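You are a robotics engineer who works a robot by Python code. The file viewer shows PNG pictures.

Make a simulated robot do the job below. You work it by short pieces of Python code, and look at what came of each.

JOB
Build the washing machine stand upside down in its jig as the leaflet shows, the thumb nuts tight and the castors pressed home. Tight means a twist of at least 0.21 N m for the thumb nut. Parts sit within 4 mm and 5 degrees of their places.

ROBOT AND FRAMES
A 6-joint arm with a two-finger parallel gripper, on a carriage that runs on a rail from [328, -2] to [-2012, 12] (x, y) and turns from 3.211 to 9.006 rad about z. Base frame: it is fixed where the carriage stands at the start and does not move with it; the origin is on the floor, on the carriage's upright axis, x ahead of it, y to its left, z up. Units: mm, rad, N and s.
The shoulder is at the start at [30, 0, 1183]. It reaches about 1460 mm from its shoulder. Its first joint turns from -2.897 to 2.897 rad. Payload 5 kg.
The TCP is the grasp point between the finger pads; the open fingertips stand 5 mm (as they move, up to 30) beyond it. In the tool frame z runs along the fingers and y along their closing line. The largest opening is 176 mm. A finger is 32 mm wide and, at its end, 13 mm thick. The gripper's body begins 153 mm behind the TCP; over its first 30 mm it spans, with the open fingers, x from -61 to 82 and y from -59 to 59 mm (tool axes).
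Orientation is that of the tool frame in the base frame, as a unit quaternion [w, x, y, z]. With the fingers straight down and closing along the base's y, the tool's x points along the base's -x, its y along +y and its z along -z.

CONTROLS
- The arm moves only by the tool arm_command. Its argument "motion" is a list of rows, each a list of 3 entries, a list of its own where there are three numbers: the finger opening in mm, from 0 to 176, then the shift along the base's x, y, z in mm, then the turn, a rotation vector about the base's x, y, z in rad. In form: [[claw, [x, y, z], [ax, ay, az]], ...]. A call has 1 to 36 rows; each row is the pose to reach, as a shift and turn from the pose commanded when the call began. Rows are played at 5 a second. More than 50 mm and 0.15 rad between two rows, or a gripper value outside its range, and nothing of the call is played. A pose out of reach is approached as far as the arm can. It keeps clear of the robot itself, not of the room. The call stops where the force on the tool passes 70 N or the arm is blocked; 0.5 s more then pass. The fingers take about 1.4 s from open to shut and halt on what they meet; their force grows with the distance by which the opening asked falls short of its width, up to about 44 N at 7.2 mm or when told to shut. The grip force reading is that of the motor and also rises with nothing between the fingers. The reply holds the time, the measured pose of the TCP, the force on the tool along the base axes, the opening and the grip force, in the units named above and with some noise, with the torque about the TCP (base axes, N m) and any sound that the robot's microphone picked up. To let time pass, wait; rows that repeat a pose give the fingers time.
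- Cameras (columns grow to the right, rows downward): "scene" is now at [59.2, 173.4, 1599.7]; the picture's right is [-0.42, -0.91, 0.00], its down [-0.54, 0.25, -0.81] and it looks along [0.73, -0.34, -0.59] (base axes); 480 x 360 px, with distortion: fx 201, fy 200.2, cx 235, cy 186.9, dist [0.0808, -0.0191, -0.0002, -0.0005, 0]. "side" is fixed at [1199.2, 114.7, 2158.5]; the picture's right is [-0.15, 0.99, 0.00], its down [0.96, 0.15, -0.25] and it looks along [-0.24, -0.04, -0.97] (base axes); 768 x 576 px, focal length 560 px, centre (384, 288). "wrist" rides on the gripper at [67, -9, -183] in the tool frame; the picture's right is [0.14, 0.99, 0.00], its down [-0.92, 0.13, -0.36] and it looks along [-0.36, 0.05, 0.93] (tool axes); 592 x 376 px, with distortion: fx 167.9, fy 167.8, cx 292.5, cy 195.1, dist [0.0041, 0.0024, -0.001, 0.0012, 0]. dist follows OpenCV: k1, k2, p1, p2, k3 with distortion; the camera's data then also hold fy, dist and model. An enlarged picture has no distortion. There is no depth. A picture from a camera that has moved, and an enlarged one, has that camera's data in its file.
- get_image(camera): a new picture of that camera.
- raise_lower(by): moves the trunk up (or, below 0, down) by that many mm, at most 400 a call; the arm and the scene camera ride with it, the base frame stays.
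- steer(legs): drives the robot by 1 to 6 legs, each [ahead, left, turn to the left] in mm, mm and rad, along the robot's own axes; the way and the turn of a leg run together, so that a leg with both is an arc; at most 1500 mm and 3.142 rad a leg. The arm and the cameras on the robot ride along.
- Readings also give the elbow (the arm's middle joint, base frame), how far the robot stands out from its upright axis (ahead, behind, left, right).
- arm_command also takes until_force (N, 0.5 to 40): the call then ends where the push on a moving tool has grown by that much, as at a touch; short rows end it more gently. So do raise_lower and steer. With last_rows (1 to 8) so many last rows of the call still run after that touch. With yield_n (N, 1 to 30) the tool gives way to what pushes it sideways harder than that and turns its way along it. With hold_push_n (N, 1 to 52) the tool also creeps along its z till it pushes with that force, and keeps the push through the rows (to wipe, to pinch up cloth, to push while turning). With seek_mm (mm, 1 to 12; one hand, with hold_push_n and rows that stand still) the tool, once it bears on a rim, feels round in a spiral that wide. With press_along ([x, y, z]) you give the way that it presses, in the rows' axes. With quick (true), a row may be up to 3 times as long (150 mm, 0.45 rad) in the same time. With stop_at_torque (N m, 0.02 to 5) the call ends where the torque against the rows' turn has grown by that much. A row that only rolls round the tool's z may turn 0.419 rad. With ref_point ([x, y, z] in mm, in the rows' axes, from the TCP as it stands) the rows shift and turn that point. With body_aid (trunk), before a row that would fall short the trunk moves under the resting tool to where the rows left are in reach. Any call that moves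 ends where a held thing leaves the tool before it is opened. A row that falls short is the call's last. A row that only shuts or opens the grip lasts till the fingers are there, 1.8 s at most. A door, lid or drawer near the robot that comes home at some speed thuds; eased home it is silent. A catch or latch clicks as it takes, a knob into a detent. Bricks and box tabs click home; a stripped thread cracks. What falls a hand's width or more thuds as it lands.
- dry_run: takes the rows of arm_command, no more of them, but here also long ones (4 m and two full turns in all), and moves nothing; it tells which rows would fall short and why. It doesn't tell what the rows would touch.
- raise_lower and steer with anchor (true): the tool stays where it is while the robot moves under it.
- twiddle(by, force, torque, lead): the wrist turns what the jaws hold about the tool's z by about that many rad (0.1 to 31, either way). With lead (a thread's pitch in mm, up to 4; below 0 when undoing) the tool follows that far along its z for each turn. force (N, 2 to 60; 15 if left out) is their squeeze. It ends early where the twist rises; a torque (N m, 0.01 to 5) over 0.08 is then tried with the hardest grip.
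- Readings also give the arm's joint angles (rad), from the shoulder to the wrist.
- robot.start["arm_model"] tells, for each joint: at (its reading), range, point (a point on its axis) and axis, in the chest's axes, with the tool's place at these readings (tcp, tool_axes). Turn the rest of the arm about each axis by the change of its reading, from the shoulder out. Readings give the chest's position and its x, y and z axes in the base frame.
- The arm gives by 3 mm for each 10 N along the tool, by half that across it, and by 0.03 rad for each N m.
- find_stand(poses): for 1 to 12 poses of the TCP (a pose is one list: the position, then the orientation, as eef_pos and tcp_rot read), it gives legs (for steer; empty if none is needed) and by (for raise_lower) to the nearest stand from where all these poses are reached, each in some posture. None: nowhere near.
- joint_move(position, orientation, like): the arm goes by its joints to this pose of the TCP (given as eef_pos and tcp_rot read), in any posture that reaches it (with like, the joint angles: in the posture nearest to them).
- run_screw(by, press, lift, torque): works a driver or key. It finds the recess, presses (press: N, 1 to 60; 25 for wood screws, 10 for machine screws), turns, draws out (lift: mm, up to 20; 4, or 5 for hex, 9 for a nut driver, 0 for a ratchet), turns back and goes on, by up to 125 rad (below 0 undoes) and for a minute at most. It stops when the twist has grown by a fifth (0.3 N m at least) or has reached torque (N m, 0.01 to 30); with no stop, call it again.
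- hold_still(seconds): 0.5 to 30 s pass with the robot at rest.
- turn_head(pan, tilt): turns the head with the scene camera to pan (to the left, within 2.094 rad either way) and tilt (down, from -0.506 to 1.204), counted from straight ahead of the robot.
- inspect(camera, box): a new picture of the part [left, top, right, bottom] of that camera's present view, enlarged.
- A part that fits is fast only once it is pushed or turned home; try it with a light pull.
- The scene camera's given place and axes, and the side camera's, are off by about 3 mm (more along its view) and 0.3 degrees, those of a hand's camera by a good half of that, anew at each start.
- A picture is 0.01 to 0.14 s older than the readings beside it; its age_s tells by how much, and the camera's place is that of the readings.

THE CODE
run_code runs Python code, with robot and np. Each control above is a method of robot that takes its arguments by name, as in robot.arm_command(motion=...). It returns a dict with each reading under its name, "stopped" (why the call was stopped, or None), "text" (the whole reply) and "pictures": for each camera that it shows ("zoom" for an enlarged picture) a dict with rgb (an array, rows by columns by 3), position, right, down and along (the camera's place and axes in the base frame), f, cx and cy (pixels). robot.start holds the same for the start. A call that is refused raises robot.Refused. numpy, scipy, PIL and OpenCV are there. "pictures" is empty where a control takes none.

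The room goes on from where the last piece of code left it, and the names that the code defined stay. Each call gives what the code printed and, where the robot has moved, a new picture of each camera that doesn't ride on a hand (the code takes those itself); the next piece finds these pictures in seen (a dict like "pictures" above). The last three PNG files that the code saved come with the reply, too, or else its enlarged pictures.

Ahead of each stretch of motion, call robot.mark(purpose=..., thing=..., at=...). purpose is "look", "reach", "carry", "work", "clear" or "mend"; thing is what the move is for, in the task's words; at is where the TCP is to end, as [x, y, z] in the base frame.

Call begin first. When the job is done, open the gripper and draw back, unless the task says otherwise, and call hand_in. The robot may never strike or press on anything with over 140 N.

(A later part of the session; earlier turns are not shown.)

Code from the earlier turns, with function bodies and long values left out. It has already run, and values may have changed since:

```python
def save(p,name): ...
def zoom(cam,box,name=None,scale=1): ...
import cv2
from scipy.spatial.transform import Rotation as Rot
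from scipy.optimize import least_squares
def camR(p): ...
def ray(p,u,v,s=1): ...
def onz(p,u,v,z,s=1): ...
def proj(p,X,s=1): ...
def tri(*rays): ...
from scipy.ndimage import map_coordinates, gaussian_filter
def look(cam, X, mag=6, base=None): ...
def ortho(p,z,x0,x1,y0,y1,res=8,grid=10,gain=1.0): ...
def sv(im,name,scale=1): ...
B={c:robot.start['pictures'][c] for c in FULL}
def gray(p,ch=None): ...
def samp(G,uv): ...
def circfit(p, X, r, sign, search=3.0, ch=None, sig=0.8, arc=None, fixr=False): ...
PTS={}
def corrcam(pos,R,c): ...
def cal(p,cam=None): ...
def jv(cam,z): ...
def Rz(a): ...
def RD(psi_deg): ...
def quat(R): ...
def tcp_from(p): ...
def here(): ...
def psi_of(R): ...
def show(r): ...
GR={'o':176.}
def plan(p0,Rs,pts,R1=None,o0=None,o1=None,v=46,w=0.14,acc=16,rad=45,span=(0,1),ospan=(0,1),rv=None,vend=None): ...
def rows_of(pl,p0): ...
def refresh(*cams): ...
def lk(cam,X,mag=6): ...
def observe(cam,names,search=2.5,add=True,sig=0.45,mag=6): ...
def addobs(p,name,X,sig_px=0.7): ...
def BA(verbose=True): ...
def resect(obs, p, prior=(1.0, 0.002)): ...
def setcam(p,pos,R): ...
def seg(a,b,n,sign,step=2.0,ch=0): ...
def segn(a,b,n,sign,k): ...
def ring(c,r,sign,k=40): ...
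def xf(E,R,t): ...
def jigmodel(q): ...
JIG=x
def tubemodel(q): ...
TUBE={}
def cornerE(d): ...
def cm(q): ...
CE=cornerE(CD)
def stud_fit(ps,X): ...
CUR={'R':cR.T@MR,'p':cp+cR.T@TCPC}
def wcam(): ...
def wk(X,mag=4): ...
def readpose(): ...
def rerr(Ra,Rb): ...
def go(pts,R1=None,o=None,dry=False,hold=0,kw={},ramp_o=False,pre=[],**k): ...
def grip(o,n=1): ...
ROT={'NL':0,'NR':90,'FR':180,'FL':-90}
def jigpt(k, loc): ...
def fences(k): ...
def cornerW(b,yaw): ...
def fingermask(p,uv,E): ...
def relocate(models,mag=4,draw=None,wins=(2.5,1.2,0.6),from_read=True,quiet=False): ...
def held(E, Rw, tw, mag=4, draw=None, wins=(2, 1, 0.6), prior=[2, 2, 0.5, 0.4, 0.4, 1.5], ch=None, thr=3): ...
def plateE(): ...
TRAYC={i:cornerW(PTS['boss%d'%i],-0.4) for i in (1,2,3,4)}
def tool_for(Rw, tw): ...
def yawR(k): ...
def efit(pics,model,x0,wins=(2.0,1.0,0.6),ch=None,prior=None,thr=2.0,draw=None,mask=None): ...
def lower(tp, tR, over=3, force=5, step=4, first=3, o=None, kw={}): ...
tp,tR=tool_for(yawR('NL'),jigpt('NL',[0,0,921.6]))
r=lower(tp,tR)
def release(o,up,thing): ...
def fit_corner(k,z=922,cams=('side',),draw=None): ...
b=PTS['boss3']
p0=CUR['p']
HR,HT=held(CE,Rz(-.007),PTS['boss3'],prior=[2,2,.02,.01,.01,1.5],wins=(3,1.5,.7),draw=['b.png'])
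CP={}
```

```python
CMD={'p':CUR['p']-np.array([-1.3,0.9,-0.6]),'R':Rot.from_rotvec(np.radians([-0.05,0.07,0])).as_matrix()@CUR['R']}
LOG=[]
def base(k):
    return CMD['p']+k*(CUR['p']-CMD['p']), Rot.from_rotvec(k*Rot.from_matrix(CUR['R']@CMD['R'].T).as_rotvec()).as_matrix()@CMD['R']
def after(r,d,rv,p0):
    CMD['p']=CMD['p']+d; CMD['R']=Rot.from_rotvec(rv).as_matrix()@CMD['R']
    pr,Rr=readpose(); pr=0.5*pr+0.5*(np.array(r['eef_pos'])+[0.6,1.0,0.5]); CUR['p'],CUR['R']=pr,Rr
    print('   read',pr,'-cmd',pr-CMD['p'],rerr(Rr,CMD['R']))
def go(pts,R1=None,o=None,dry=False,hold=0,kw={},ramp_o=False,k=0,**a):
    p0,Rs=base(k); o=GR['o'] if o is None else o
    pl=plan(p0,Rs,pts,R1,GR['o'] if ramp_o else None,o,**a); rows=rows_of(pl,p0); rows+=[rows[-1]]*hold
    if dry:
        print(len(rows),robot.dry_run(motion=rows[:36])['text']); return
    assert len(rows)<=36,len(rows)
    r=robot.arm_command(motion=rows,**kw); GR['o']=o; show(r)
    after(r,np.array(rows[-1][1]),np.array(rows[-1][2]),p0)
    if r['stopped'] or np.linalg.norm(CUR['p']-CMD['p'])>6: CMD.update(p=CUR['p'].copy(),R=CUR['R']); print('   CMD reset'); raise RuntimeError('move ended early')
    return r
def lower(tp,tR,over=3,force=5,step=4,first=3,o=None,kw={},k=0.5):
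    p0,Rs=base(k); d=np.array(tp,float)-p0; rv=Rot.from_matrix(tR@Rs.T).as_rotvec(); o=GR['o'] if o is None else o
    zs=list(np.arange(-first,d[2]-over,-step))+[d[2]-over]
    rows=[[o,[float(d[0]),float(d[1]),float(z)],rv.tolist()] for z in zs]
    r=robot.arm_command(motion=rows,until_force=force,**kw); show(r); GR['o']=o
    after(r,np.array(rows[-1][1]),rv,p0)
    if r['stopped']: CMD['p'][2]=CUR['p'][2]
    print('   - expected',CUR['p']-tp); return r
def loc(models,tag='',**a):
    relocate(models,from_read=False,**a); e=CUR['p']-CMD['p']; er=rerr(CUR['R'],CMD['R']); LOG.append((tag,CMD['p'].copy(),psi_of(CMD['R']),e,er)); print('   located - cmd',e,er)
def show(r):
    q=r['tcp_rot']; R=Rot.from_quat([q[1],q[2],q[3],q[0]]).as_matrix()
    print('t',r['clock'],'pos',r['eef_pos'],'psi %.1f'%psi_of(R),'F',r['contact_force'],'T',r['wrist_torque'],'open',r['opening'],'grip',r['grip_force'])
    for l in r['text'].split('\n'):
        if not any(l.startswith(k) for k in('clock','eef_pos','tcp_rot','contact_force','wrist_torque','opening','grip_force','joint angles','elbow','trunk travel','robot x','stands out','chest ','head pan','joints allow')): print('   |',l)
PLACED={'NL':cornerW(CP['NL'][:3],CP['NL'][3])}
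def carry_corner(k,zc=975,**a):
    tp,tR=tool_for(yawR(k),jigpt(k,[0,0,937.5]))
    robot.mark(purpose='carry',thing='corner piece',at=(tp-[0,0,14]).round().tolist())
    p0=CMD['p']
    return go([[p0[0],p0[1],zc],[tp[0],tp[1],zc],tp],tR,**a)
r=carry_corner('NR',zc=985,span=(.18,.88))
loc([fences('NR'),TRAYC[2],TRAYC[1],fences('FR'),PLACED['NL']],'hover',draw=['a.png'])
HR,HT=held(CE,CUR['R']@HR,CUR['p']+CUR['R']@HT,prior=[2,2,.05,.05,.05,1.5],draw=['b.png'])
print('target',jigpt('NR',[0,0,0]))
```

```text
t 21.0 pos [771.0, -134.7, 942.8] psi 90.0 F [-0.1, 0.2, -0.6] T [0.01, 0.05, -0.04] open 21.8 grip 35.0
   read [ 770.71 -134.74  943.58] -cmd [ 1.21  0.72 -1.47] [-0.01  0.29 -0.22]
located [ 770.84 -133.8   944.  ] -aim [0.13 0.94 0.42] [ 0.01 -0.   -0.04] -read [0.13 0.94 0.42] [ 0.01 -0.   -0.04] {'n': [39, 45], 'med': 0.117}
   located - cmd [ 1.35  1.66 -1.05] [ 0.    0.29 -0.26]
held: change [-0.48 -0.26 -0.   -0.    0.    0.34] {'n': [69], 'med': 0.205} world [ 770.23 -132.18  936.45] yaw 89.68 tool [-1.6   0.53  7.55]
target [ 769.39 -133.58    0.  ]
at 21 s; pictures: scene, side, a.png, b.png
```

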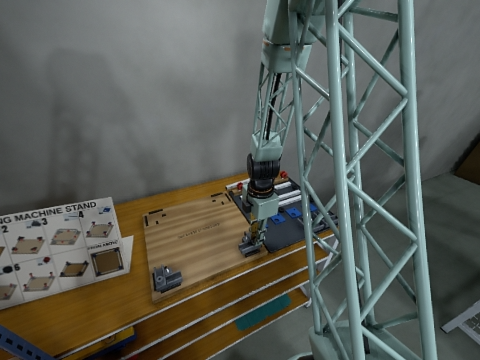

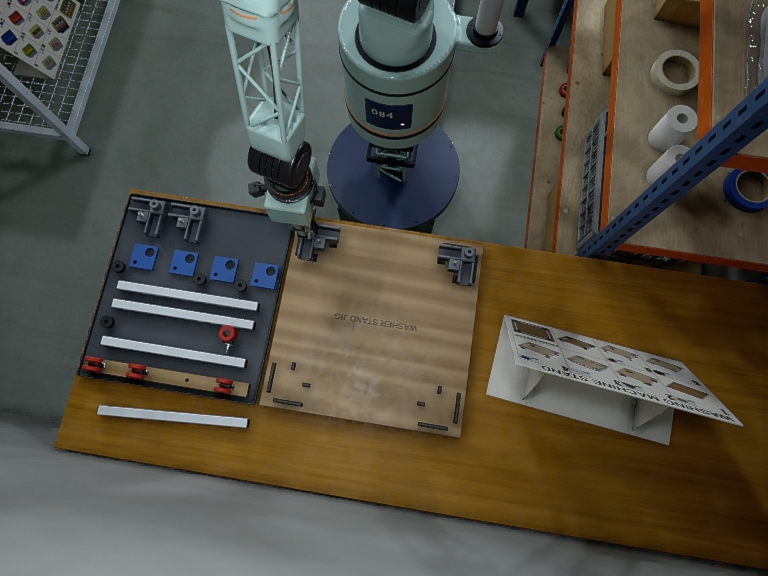

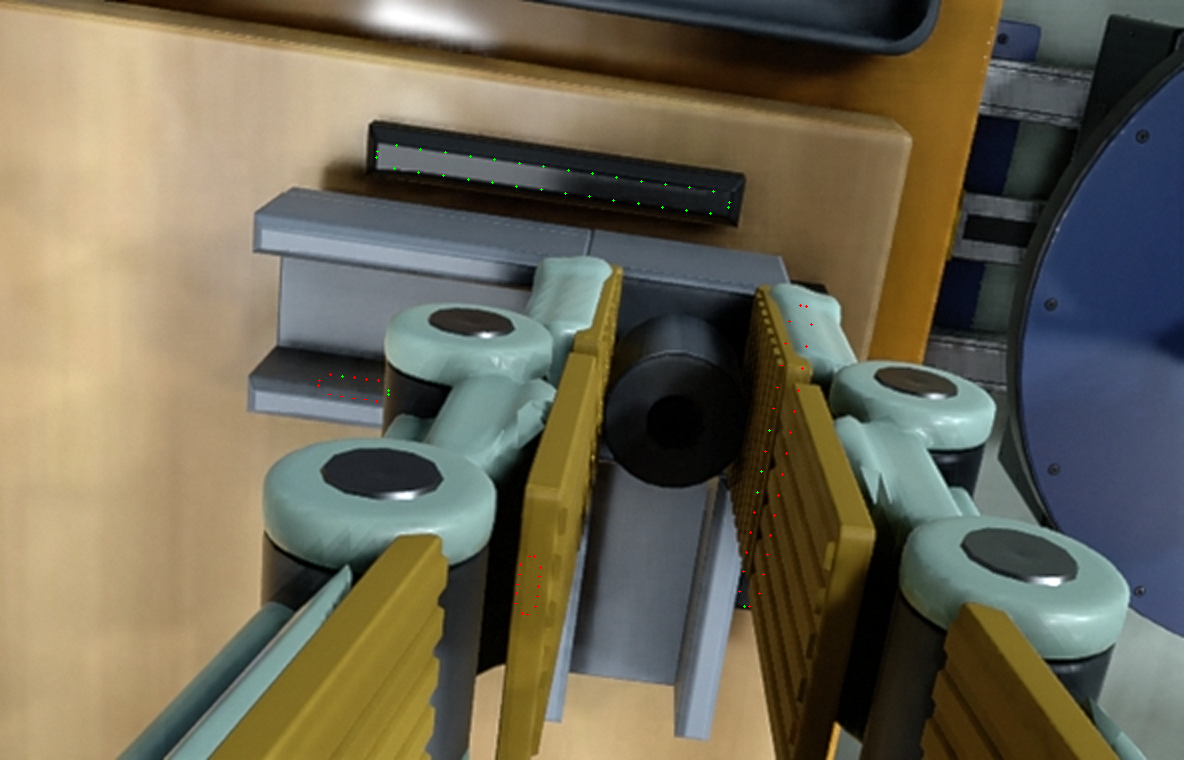

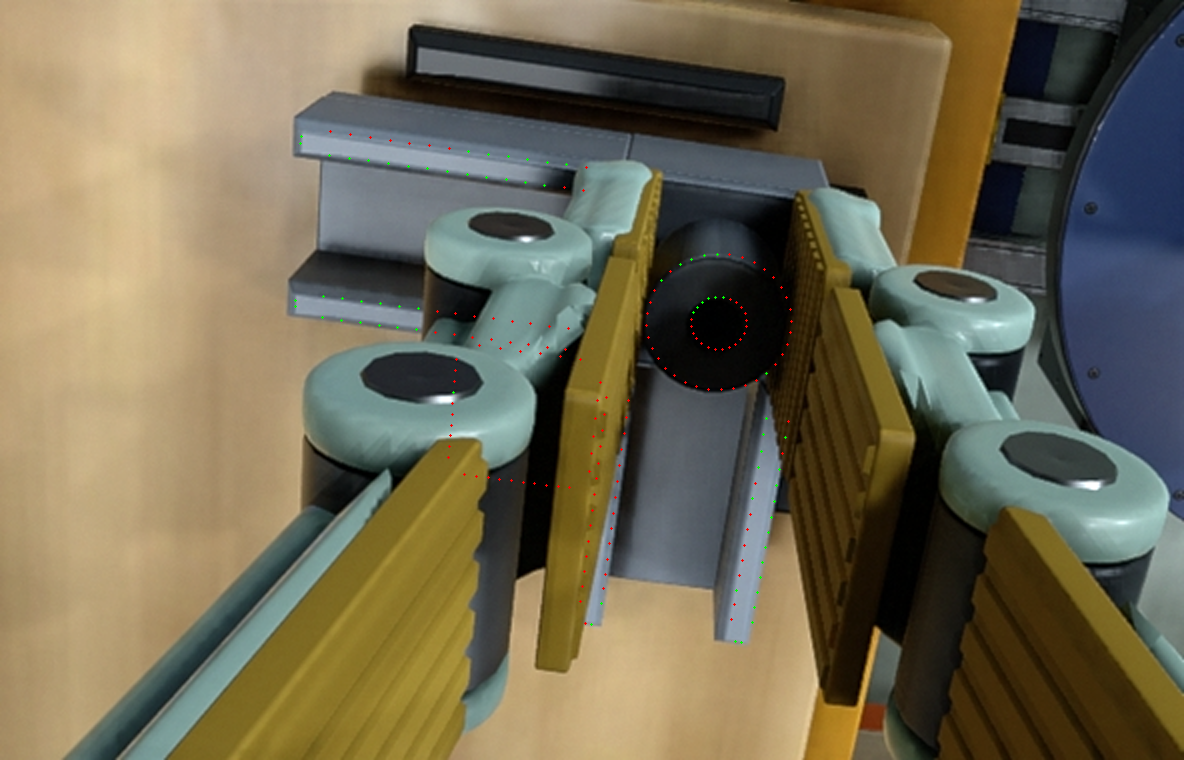

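```python
HT=np.array([-1.8,0.1,7.55]); HR=Rot.from_rotvec([0,0,np.radians(0.17)]).as_matrix()@HR
def set_corner(k,kk=0.65):
    tp,tR=tool_for(yawR(k),jigpt(k,[0,0,923]))
    r=lower(tp,tR,k=kk,over=3.5)
    return r
r=set_corner('NR')
loc([fences('NR'),fences('FR')],'down')
print(CUR['p']+CUR['R']@HT-jigpt('NR',[0,0,923]))
```

```text
t 22.6 pos [769.6, -136.4, 930.7] psi 90.0 F [-0.4, 1.6, 2.5] T [0.13, -0.05, 0.04] open 21.8 grip 35.3
   | stopped in row 5: the force on the tool changed by as much as was asked; the commanded pose now lies on the row's line, as far along as the tool got
   read [ 769.38 -136.23  930.92] -cmd [0.72 0.25 3.19] [-0.11 -0.04 -0.3 ]
   - expected [-0.15 -0.83  0.37]
located [ 769.45 -136.46  931.69] -aim [ 0.07 -0.22  0.77] [ 0.   -0.09  0.05] -read [ 0.07 -0.22  0.77] [ 0.   -0.09  0.05] {'n': [40, 42], 'med': 0.111}
   located - cmd [0.79 0.03 0.77] [-0.11 -0.13 -0.25]
[-0.04 -1.07  1.14]
at 23 s; pictures: scene, side, 246_zoom.png, 247_zoom.png
```

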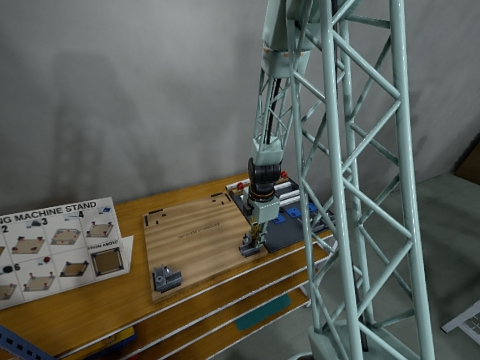

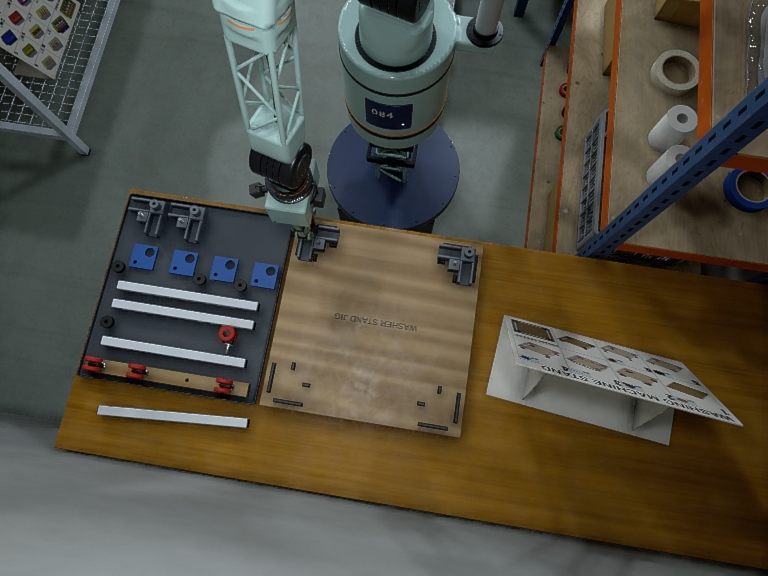

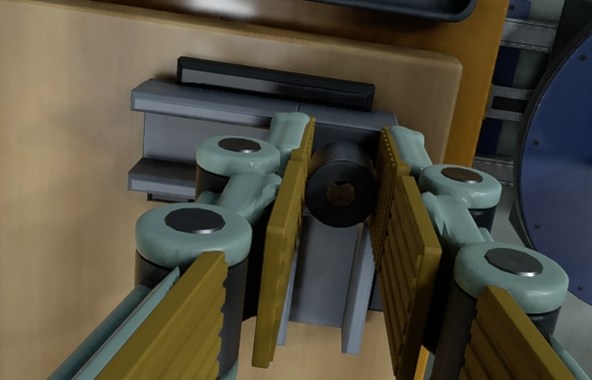

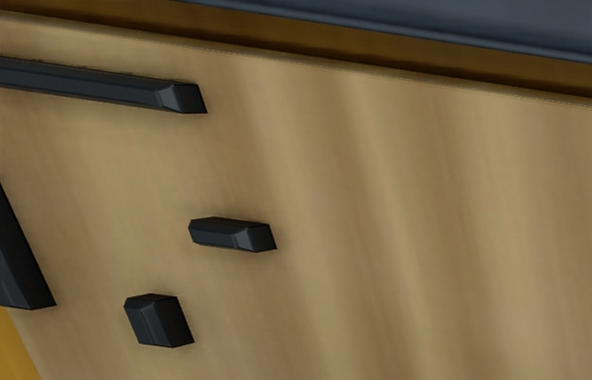

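```python
def pick_corner(i,psi,zc=985,**a):
    b=PTS['boss%d'%i]; p0=CMD['p']
    robot.mark(purpose='reach',thing='corner piece',at=[round(b[0]),round(b[1]),912])
    go([[p0[0],p0[1],zc],[b[0],b[1],zc-10],[b[0],b[1],912]],RD(psi-0.4),**a)
    r=grip(12)
    assert 19<r['opening']<25
release(38,50,'corner piece')
pick_corner(2,90,span=(.15,.85))
refresh()
CP['NR']=fit_corner('NR',z=923,draw=['a.png']); PLACED['NR']=cornerW(CP['NR'][:3],CP['NR'][3])
def plateW(i): return xf(plateE(),Rz(-.007),PTS['pb%d'%i])
def tubeW(k): return tubemodel(TUBE[k])
def pl(i): 
    e=plateW(i); e[:,9]=0; return e
loc([TRAYC[1],pl(1),pl(2),pl(3),PLACED['NR']],'pick')
HR,HT=held(CE,Rz(-.007),PTS['boss2'],prior=[2,2,.02,.01,.01,1.5],wins=(3,1.5,.7),draw=['b.png'])
```

```text
t 23.2 pos [769.5, -136.4, 930.7] psi 90.0 F [-0.4, -0.2, 0.0] T [-0.02, 0.0, -0.03] open 37.9 grip 0.2
   | mean force: [-0.3, 0.33, 0.31]
t 25.7 pos [759.2, -420.3, 911.8] psi 89.5 F [0.7, -0.1, -0.5] T [0.02, -0.01, 0.01] open 37.9 grip 0.0
   read [ 759.45 -420.08  912.85] -cmd [-0.87 -2.56  0.85] [ 0.34 -0.05 -0.07]
t 26.5 pos [759.6, -418.5, 911.7] psi 89.5 F [0.0, -0.4, 0.7] T [-0.04, 0.05, 0.02] open 21.9 grip 39.0
   | mean force: [-0.23, -0.27, 0.13]
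NR at [ 769.29 -134.29  923.     89.77] off [-0.1 -0.7] yaw off 0.16 {'n': [188], 'med': 0.152}
located [ 759.74 -418.15  912.85] -aim [ 0.29  1.93 -0.  ] [-0.16  0.    0.02] -read [ 0.29  1.93 -0.  ] [-0.16  0.    0.02] {'n': [188, 102, 56, 48], 'med': 0.191}
   located - cmd [-0.57 -0.63  0.85] [ 0.19 -0.05 -0.06]
held: change [-0.42 -0.06 -0.   -0.    0.    0.11] {'n': [140], 'med': 0.155} world [ 759.89 -417.57  903.29] yaw -0.29 tool [-0.54 -0.14  9.56]
at 27 s; pictures: scene, side, a.png, b.png
```

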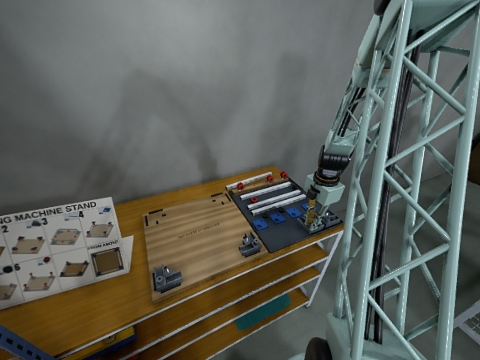

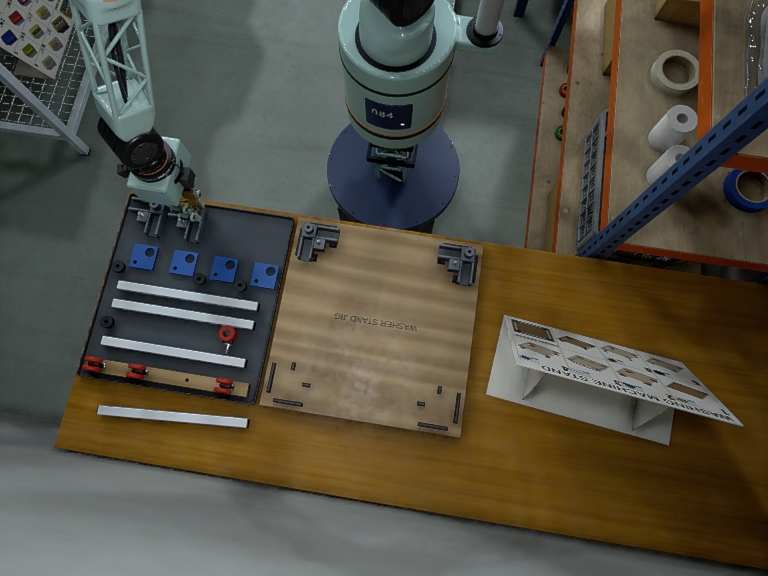

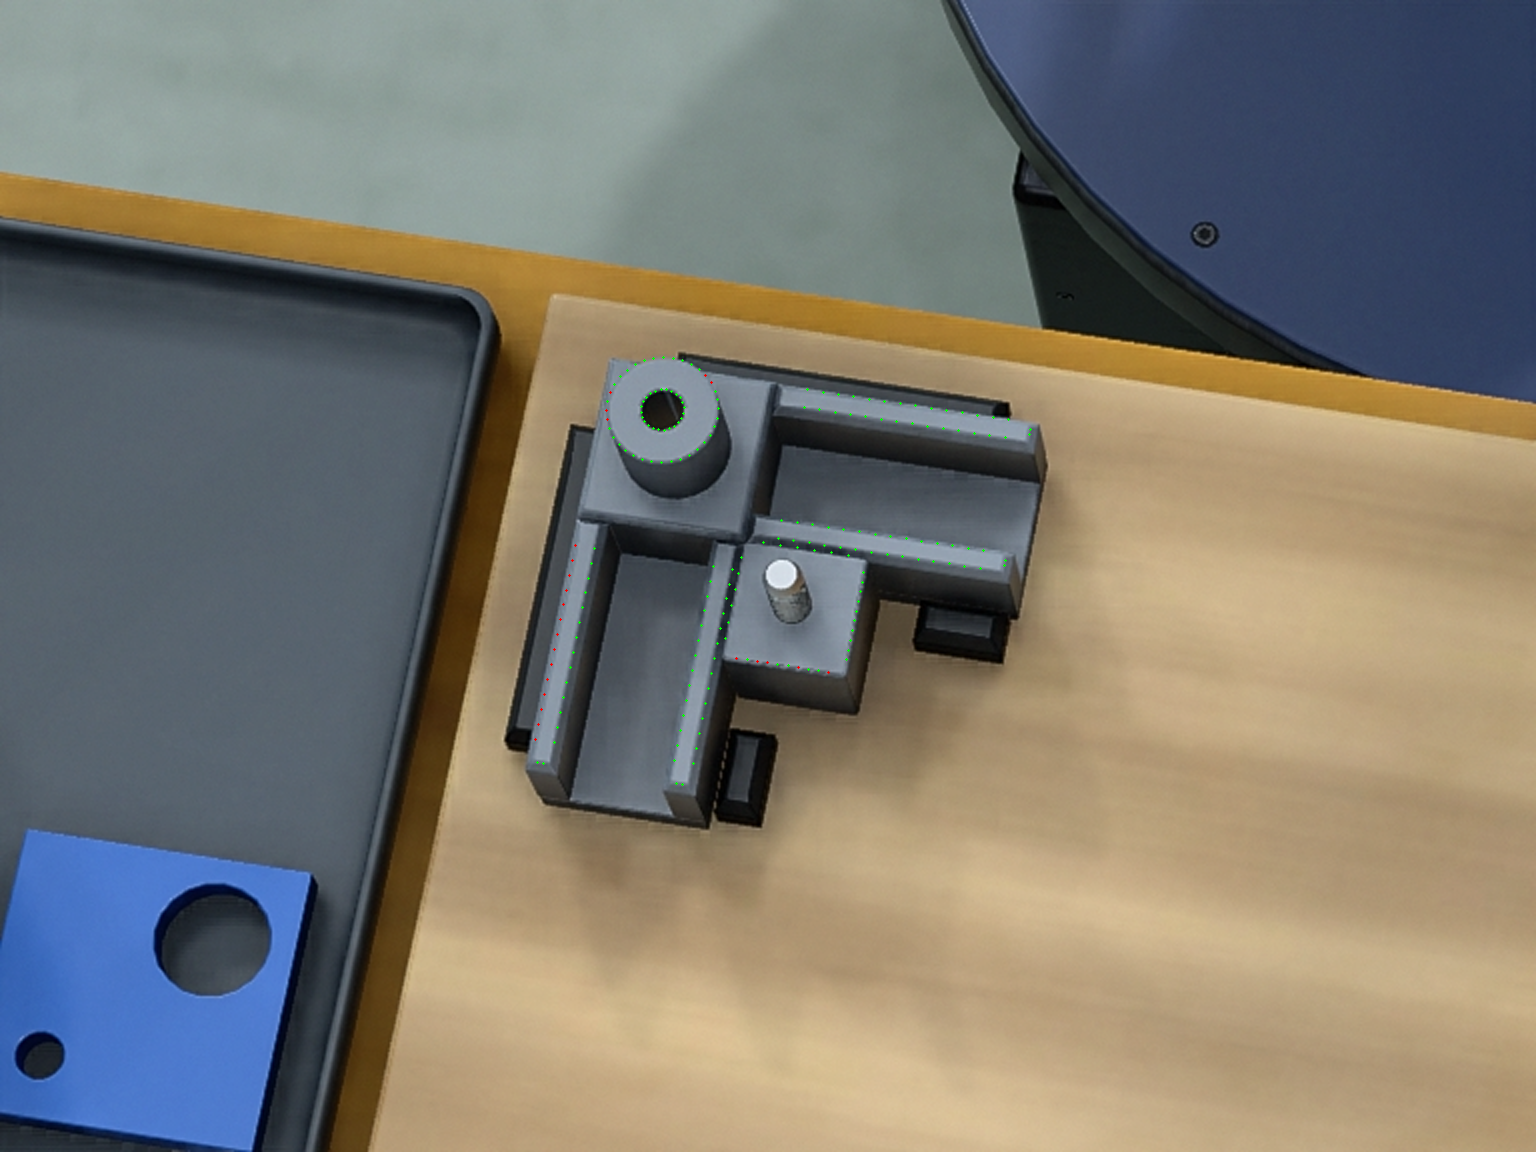

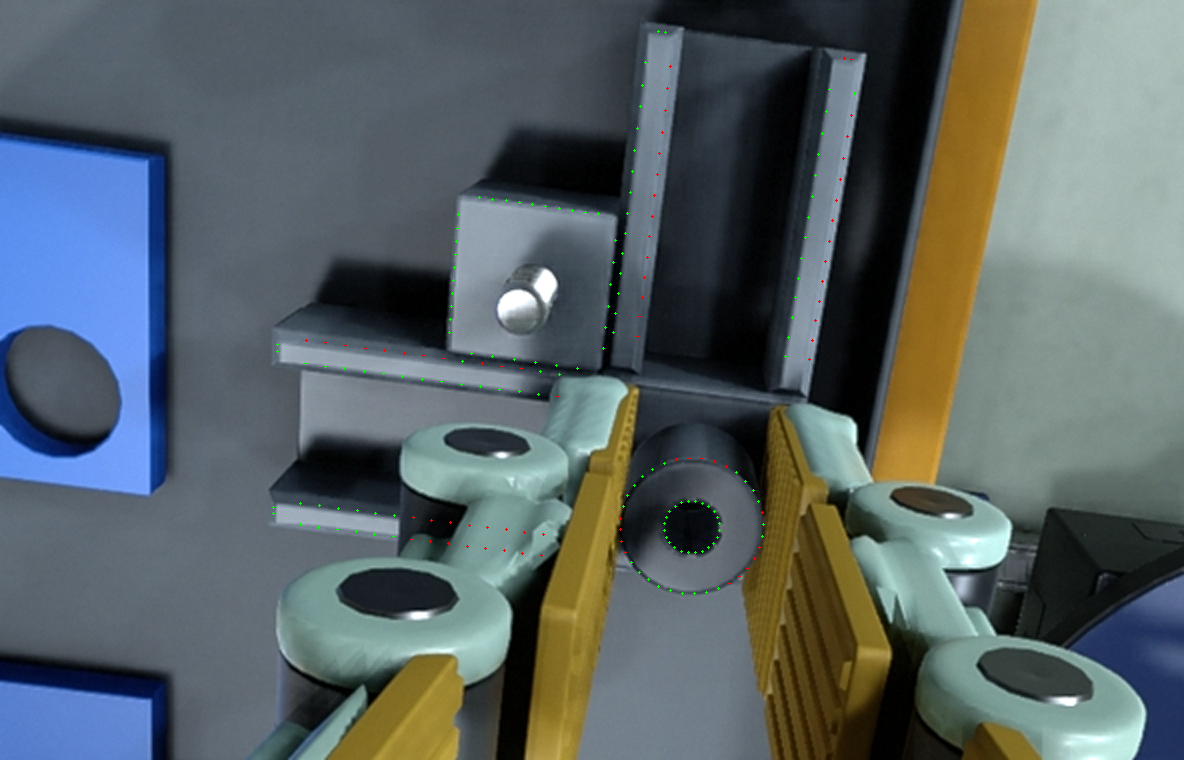

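```python
sc0=cal(dict(robot.start['pictures']['scene'],cam='scene')); sd0=cal(dict(robot.start['pictures']['side'],cam='side'))
print('leaflet top corner',tri(ray(sc0,112.5,164.5),ray(sd0,517,364.5)))
print('leaflet bottom corner',tri(ray(sc0,128,225),ray(sd0,505,316)))
print('base back corner',onz(sd0,487,394,857))
for uv in [(590,250),(680,168),(760,95)]: print(uv,[onz(sd0,*uv,z).round() for z in (0,900,1400,1800)])
print(jigpt('FL',[0,0,0]))
```

```text
leaflet top corner (array([1044.21,  337.88, 1114.32]), [1.2, 1.2])
leaflet bottom corner (array([896.71, 353.08, 860.6 ]), [1.8, 1.8])
base back corner [1083.45  332.86  857.  ]
(590, 250) [array([372., 827.,   0.]), array([717., 530., 900.]), array([ 909.,  365., 1400.]), array([1062.,  233., 1800.])]
(680, 168) [array([ -49., 1179.,    0.]), array([472., 735., 900.]), array([ 761.,  489., 1400.]), array([ 992.,  292., 1800.])]
(760, 95) [array([-452., 1516.,    0.]), array([236., 932., 900.]), array([ 619.,  607., 1400.]), array([ 925.,  348., 1800.])]
[1152.02  243.77    0.  ]
at 27 s; pictures: none, as the robot has not moved
```

```python
r=carry_corner('FL',zc=990,span=(.12,.85))
loc([fences('FL'),fences('FR'),PLACED['NL'],PLACED['NR']],'hover',draw=['a.png'])
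print('boss off',CUR['p']+CUR['R']@HT-jigpt('FL',[0,0,923]))
_=held(CE,CUR['R']@HR,CUR['p']+CUR['R']@HT,prior=[2,2,.05,.05,.05,1.5])
```

```text
t 31.4 pos [1150.2, 241.3, 948.1] psi -0.6 F [0.0, 0.0, -1.7] T [-0.01, 0.01, 0.03] open 21.9 grip 39.3
   read [1149.79  242.23  948.49] -cmd [-1.66 -1.69  1.44] [-0.03  0.03 -0.06]
located [1150.49  242.32  948.45] -aim [ 0.7   0.09 -0.04] [0.01 0.02 0.01] -read [ 0.7   0.09 -0.04] [0.01 0.02 0.01] {'n': [40, 32], 'med': 0.076}
   located - cmd [-0.96 -1.6   1.4 ] [-0.02  0.05 -0.04]
boss off [-0.97 -1.6  15.9 ]
held: change [-0.13 -0.11 -0.    0.    0.    0.23] {'n': [153], 'med': 0.209} world [1150.92  242.06  938.9 ] yaw -90.22 tool [-0.41 -0.25  9.56]
at 31 s; pictures: scene, side, a.png
```

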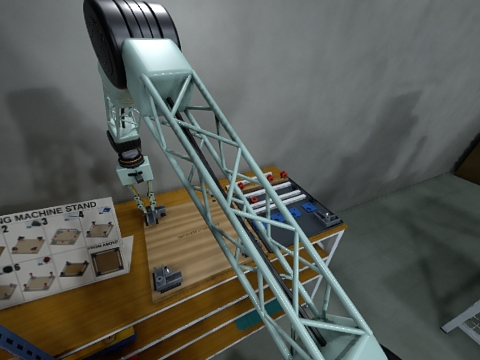

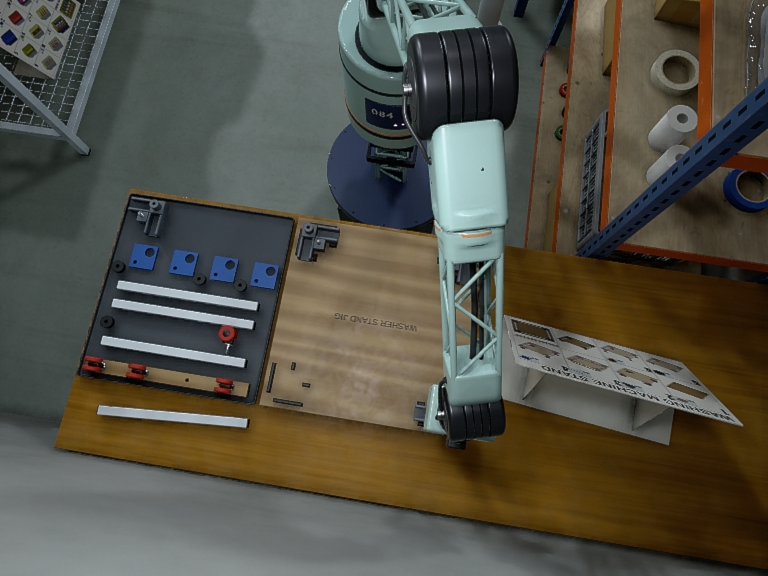

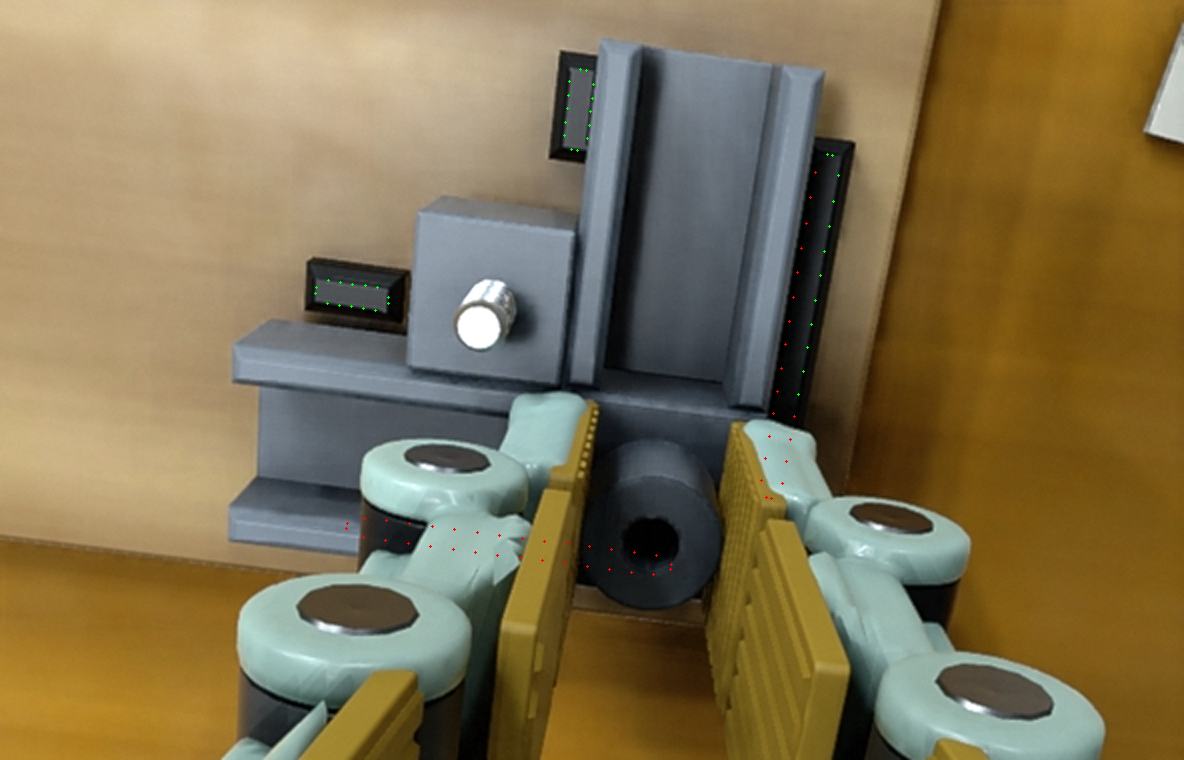

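```python
r=set_corner('FL',0.5)
loc([fences('FL'),fences('FR')],'down')
off=CUR['p']+CUR['R']@HT-jigpt('FL',[0,0,923]); print('boss off',off)
if r['stopped'] and abs(off[2])<2.2:
    release(38,50,'corner piece')
    pick_corner(1,90,zc=990,span=(.12,.85))
    refresh()
    CP['FL']=fit_corner('FL',z=923,draw=['a.png']); PLACED['FL']=cornerW(CP['FL'][:3],CP['FL'][3])
    loc([pl(1),pl(2),pl(3),tubeW(1),PLACED['NR']],'pick')
    HR,HT=held(CE,Rz(-.007),PTS['boss1'],prior=[2,2,.02,.01,.01,1.5],wins=(3,1.5,.7),draw=['b.png'])
```

```text
t 33.0 pos [1150.6, 243.4, 932.0] psi -0.6 F [-1.8, 1.3, -0.2] T [0.05, 0.0, -0.04] open 21.9 grip 39.1
   | stopped in row 5: the force on the tool changed by as much as was asked; the commanded pose now lies on the row's line, as far along as the tool got
   read [1150.98  244.04  932.36] -cmd [-0.95 -0.68  4.01] [-0.03  0.18 -0.07]
   - expected [-0.47  0.12 -0.19]
located [1151.92  244.04  933.04] -aim [ 0.94 -0.    0.68] [-0.   -0.01  0.01] -read [ 0.94 -0.    0.68] [-0.   -0.01  0.01] {'n': [52], 'med': 0.057}
   located - cmd [-0.01 -0.68  0.68] [-0.03  0.18 -0.06]
boss off [0.45 0.12 0.49]
t 33.6 pos [1151.4, 243.9, 931.6] psi -0.6 F [-0.1, 0.0, -0.5] T [-0.01, 0.02, 0.0] open 38.0 grip 0.1
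   | mean force: [-0.53, -0.47, 0.19]
t 39.0 pos [758.7, -518.0, 911.7] psi 89.7 F [0.3, -0.8, 0.0] T [0.03, 0.02, 0.01] open 38.0 grip 0.0
   read [ 759.21 -517.68  911.49] -cmd [-0.38 -0.2  -0.51] [-0.   -0.11 -0.03]
t 39.8 pos [760.0, -518.6, 909.8] psi 89.7 F [0.0, -0.5, 0.6] T [0.01, 0.03, 0.02] open 22.0 grip 39.2
   | mean force: [-0.22, 0.01, -0.05]
FL at [1152.62  243.75  923.    -90.55] off [ 0.6  -0.02] yaw off -0.15 {'n': [188], 'med': 0.196}
located [ 758.16 -517.66  912.86] -aim [-1.06  0.02  1.37] [ 0.07 -0.07 -0.05] -read [-1.06  0.02  1.37] [ 0.07 -0.07 -0.05] {'n': [67, 94, 57, 100], 'med': 0.181}
   located - cmd [-1.44 -0.18  0.86] [ 0.06 -0.18 -0.08]
held: change [-1.26 -0.66  0.   -0.   -0.   -0.06] {'n': [136], 'med': 0.183} world [ 758.34 -518.14  903.25] yaw -0.46 tool [ 0.49 -0.16  9.61]
at 40 s; pictures: scene, side, a.png, b.png
```

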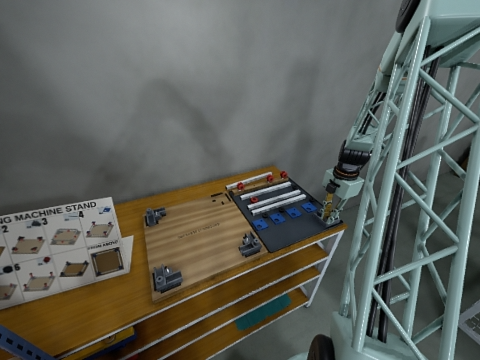

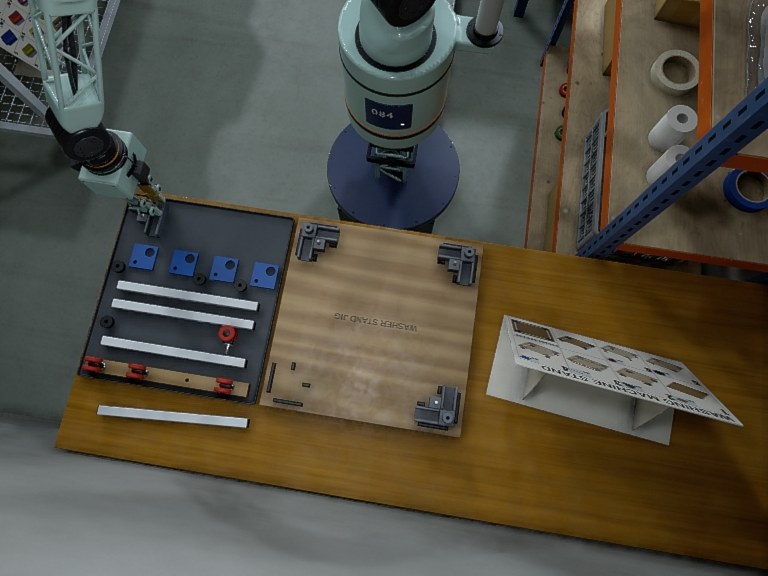

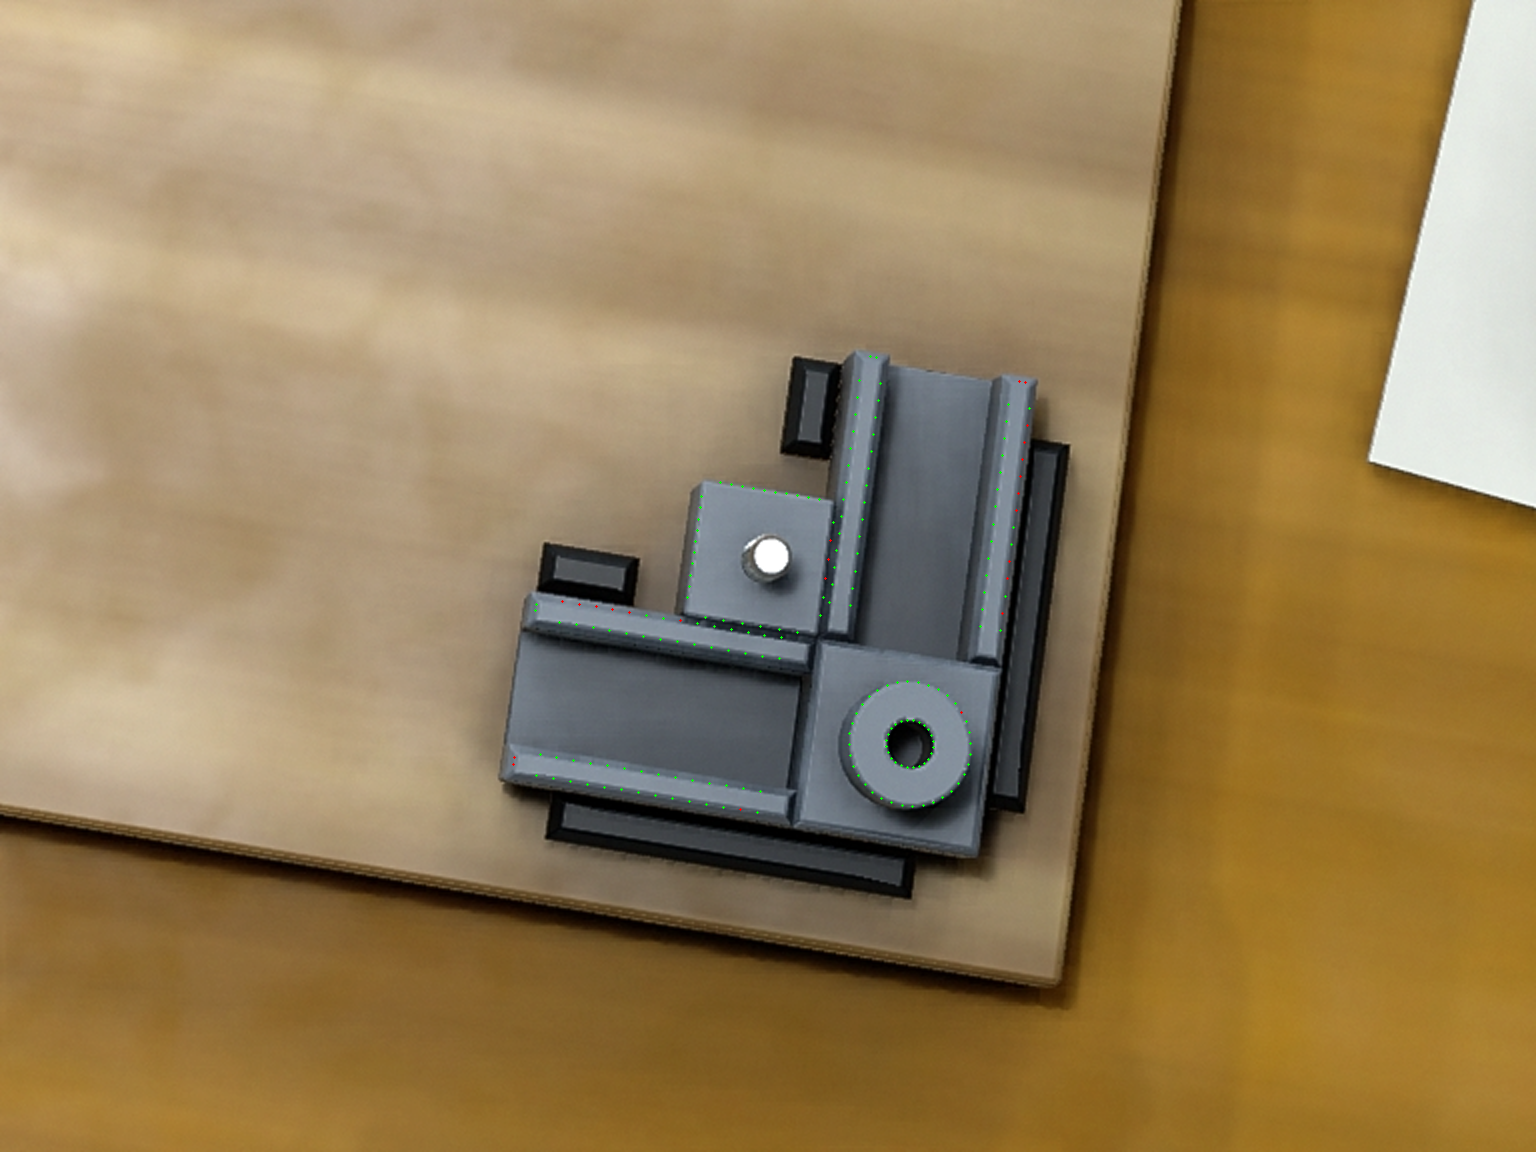

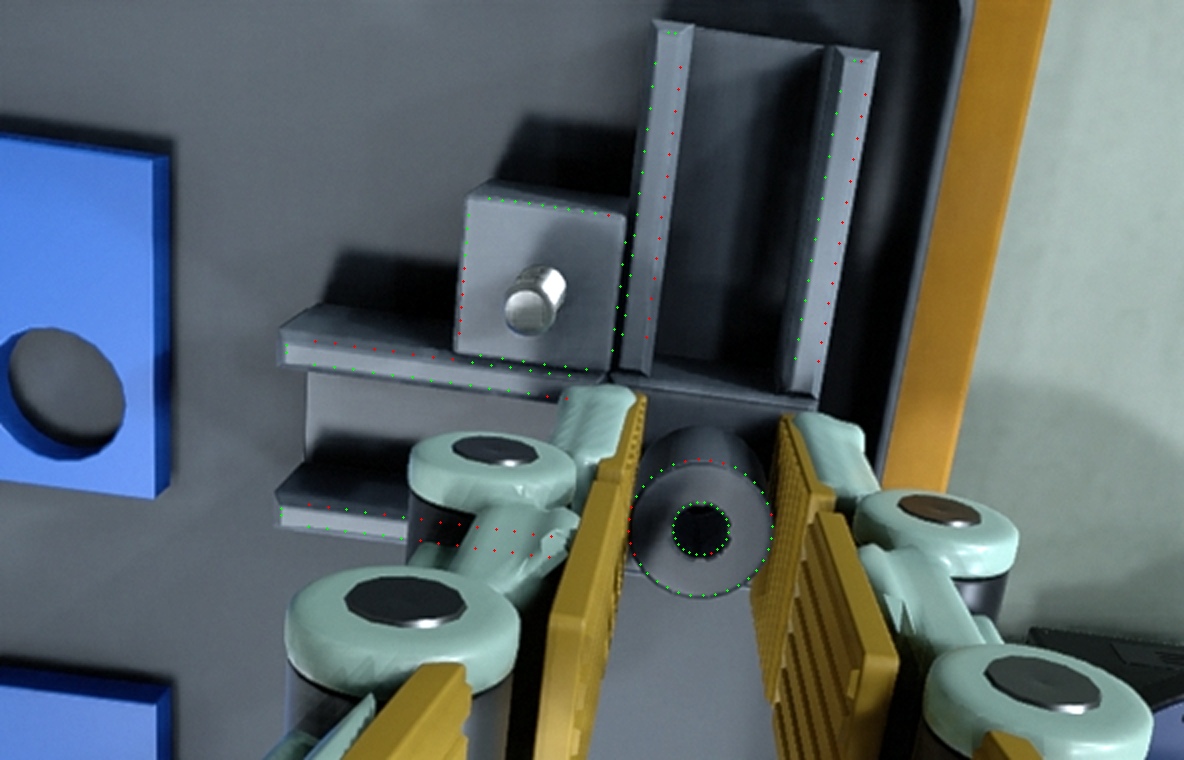

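```python
def rv_to(tR,sign,k=0):
    p0,Rs=base(k); rv=Rot.from_matrix(tR@Rs.T).as_rotvec(); a=np.linalg.norm(rv)
    if rv[2]*sign<0: rv=-rv/a*(2*np.pi-a)
    return rv
tp,tR=tool_for(yawR('FR'),jigpt('FR',[0,0,937.5])); rv=rv_to(tR,-1); print(rv)
r=carry_corner('FR',zc=995,span=(.05,.93),rv=rv,w=0.145,dry=True)
r=carry_corner('FR',zc=995,span=(.05,.93),rv=rv,w=0.145)
loc([fences('FR'),PLACED['FL'],PLACED['NR'],tubeW(3)],'hover',draw=['a.png'])
print('boss off',CUR['p']+CUR['R']@HT-jigpt('FR',[0,0,923]))
_=held(CE,CUR['R']@HR,CUR['p']+CUR['R']@HT,prior=[2,2,.05,.05,.05,1.5])
```

```text
[-0.   -0.   -3.14]
26 every row is in reach
t 45.5 pos [1149.6, -136.3, 948.1] psi -90.6 F [-0.3, -0.2, 0.4] T [0.01, -0.04, -0.03] open 22.0 grip 39.2
   read [1150.12 -135.58  948.38] -cmd [0.55 1.12 1.26] [-0.15 -0.17 -0.22]
located [1149.36 -135.55  948.1 ] -aim [-0.76  0.03 -0.28] [-0.01  0.01  0.03] -read [-0.76  0.03 -0.28] [-0.01  0.01  0.03] {'n': [40, 40], 'med': 0.063}
   located - cmd [-0.21  1.16  0.98] [-0.16 -0.16 -0.19]
boss off [-0.18  1.13 15.48]
held: change [-0.63 -0.17 -0.    0.    0.    0.12] {'n': [124], 'med': 0.134} world [1148.57 -135.26  938.48] yaw 179.53 tool [ 0.31 -0.78  9.61]
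at 45 s; pictures: scene, side, a.png
```

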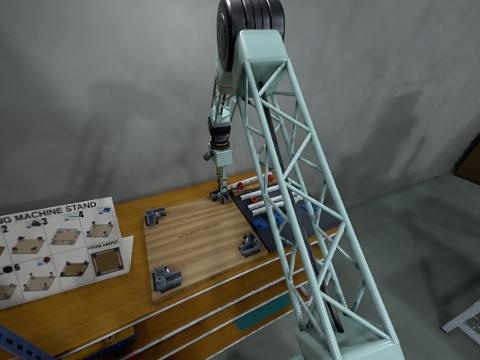

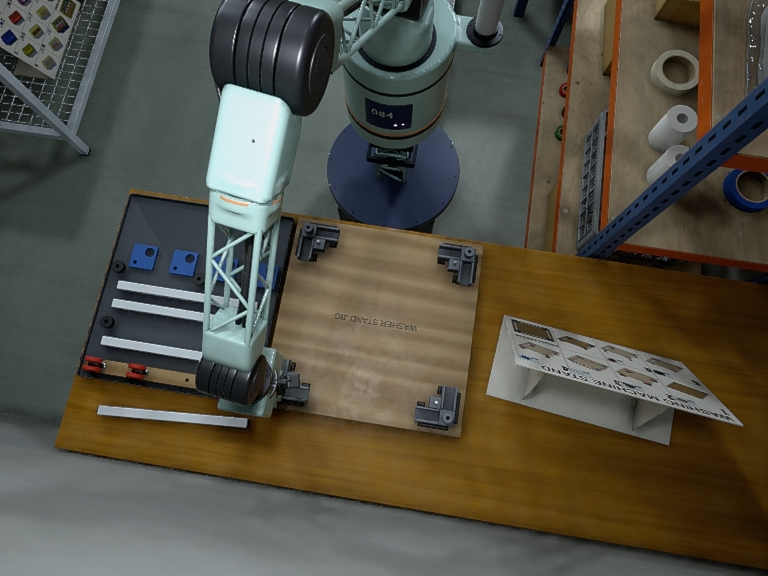

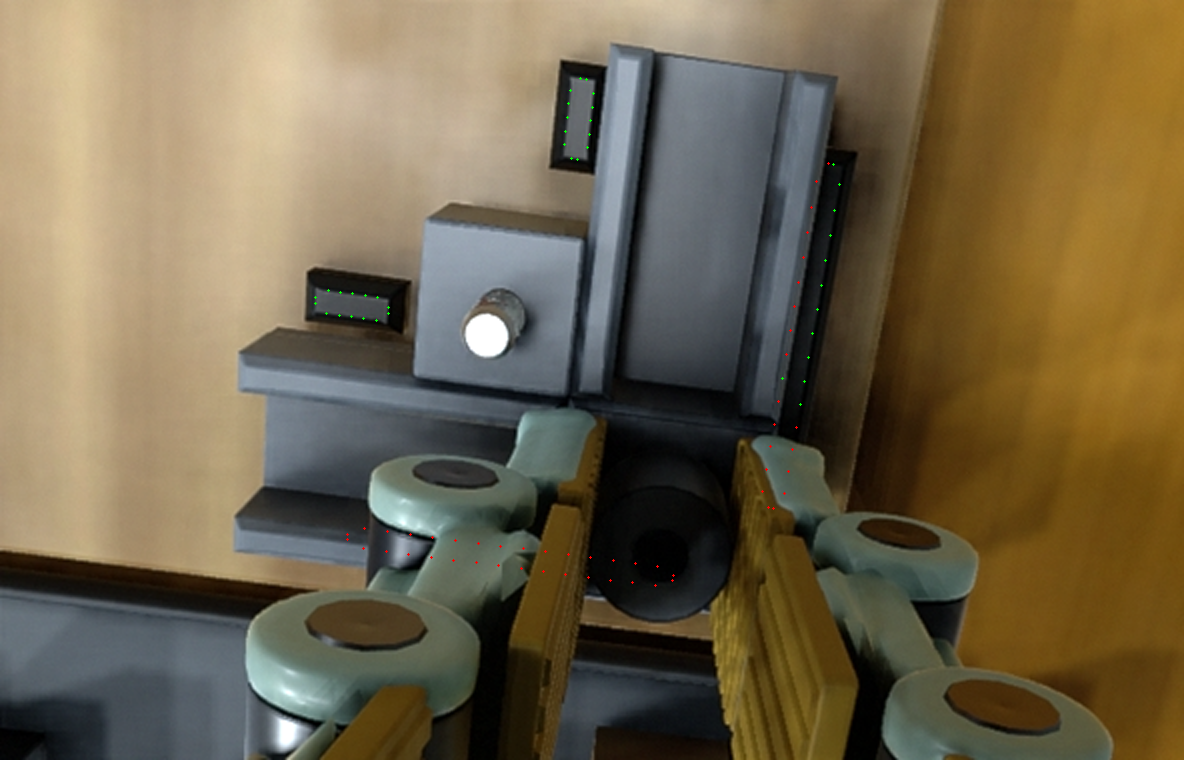

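```python
HT=np.array([0.4,-0.3,9.6])
r=set_corner('FR',0.4)
loc([fences('FR'),PLACED['FL'],tubeW(3)],'down')
off=CUR['p']+CUR['R']@HT-jigpt('FR',[0,0,923]); print('boss off',off)
def pick_tube(i,psi,dy=0,zc=985,o=34,**a):
    t=TUBE[i]; c=np.array([t[0],t[1],t[3]])+Rz(np.radians(t[2]))@[0,dy,0]; p0=CMD['p']; z=t[3]+10.5
    robot.mark(purpose='reach',thing='tube',at=[round(c[0]),round(c[1]),round(z)])
    go([[p0[0],p0[1],zc],[c[0],c[1],zc-10],[c[0],c[1],z]],RD(psi+t[2]),o=o,**a)
    r=grip(10); assert 17<r['opening']<23
if r['stopped'] and abs(off[2])<2.2:
    release(36,50,'corner piece')
    pick_tube(3,-90,zc=992,o=36)
    refresh()
    CP['FR']=fit_corner('FR',z=923,draw=['a.png']); PLACED['FR']=cornerW(CP['FR'][:3],CP['FR'][3])
    sv(B['wrist']['rgb'],'b.png',2)
```

```text
t 47.2 pos [1149.6, -136.1, 930.8] psi -90.5 F [-2.8, 1.2, -0.3] T [0.04, 0.01, -0.03] open 22.0 grip 38.5
   | stopped in row 5: the force on the tool changed by as much as was asked; the commanded pose now lies on the row's line, as far along as the tool got
   read [1150.62 -136.51  931.76] -cmd [0.82 0.56 3.05] [-0.12 -0.08 -0.15]
   - expected [ 0.91  0.1  -0.84]
located [1150.43 -136.85  931.66] -aim [-0.18 -0.33 -0.1 ] [-0.02  0.   -0.04] -read [-0.18 -0.33 -0.1 ] [-0.02  0.   -0.04] {'n': [48, 31], 'med': 0.074}
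   located - cmd [ 0.64  0.23 -0.1 ] [-0.14 -0.08 -0.19]
boss off [ 0.73 -0.24 -0.94]
t 47.8 pos [1149.8, -136.1, 930.8] psi -90.5 F [-0.4, -0.1, 0.5] T [0.0, 0.02, 0.01] open 35.6 grip 0.1
   | mean force: [-0.36, -0.27, 0.31]
t 50.5 pos [1100.4, -397.3, 886.0] psi -90.5 F [0.2, 0.1, 0.3] T [-0.05, 0.0, -0.03] open 36.0 grip 0.0
   read [1101.6  -395.88  887.08] -cmd [ 2.02 -0.4  -0.72] [ 0.12  0.07 -0.02]
t 51.2 pos [1099.9, -396.6, 886.8] psi -90.5 F [-0.8, 0.3, -0.3] T [-0.59, -0.09, -0.16] open 19.7 grip 40.3
   | mean force: [0.02, 0.2, 0.07]
FR at [1149.98 -136.23  923.    179.86] off [ 0.59 -0.01] yaw off 0.26 {'n': [194], 'med': 0.214}
at 51 s; pictures: scene, side, a.png, b.png
```

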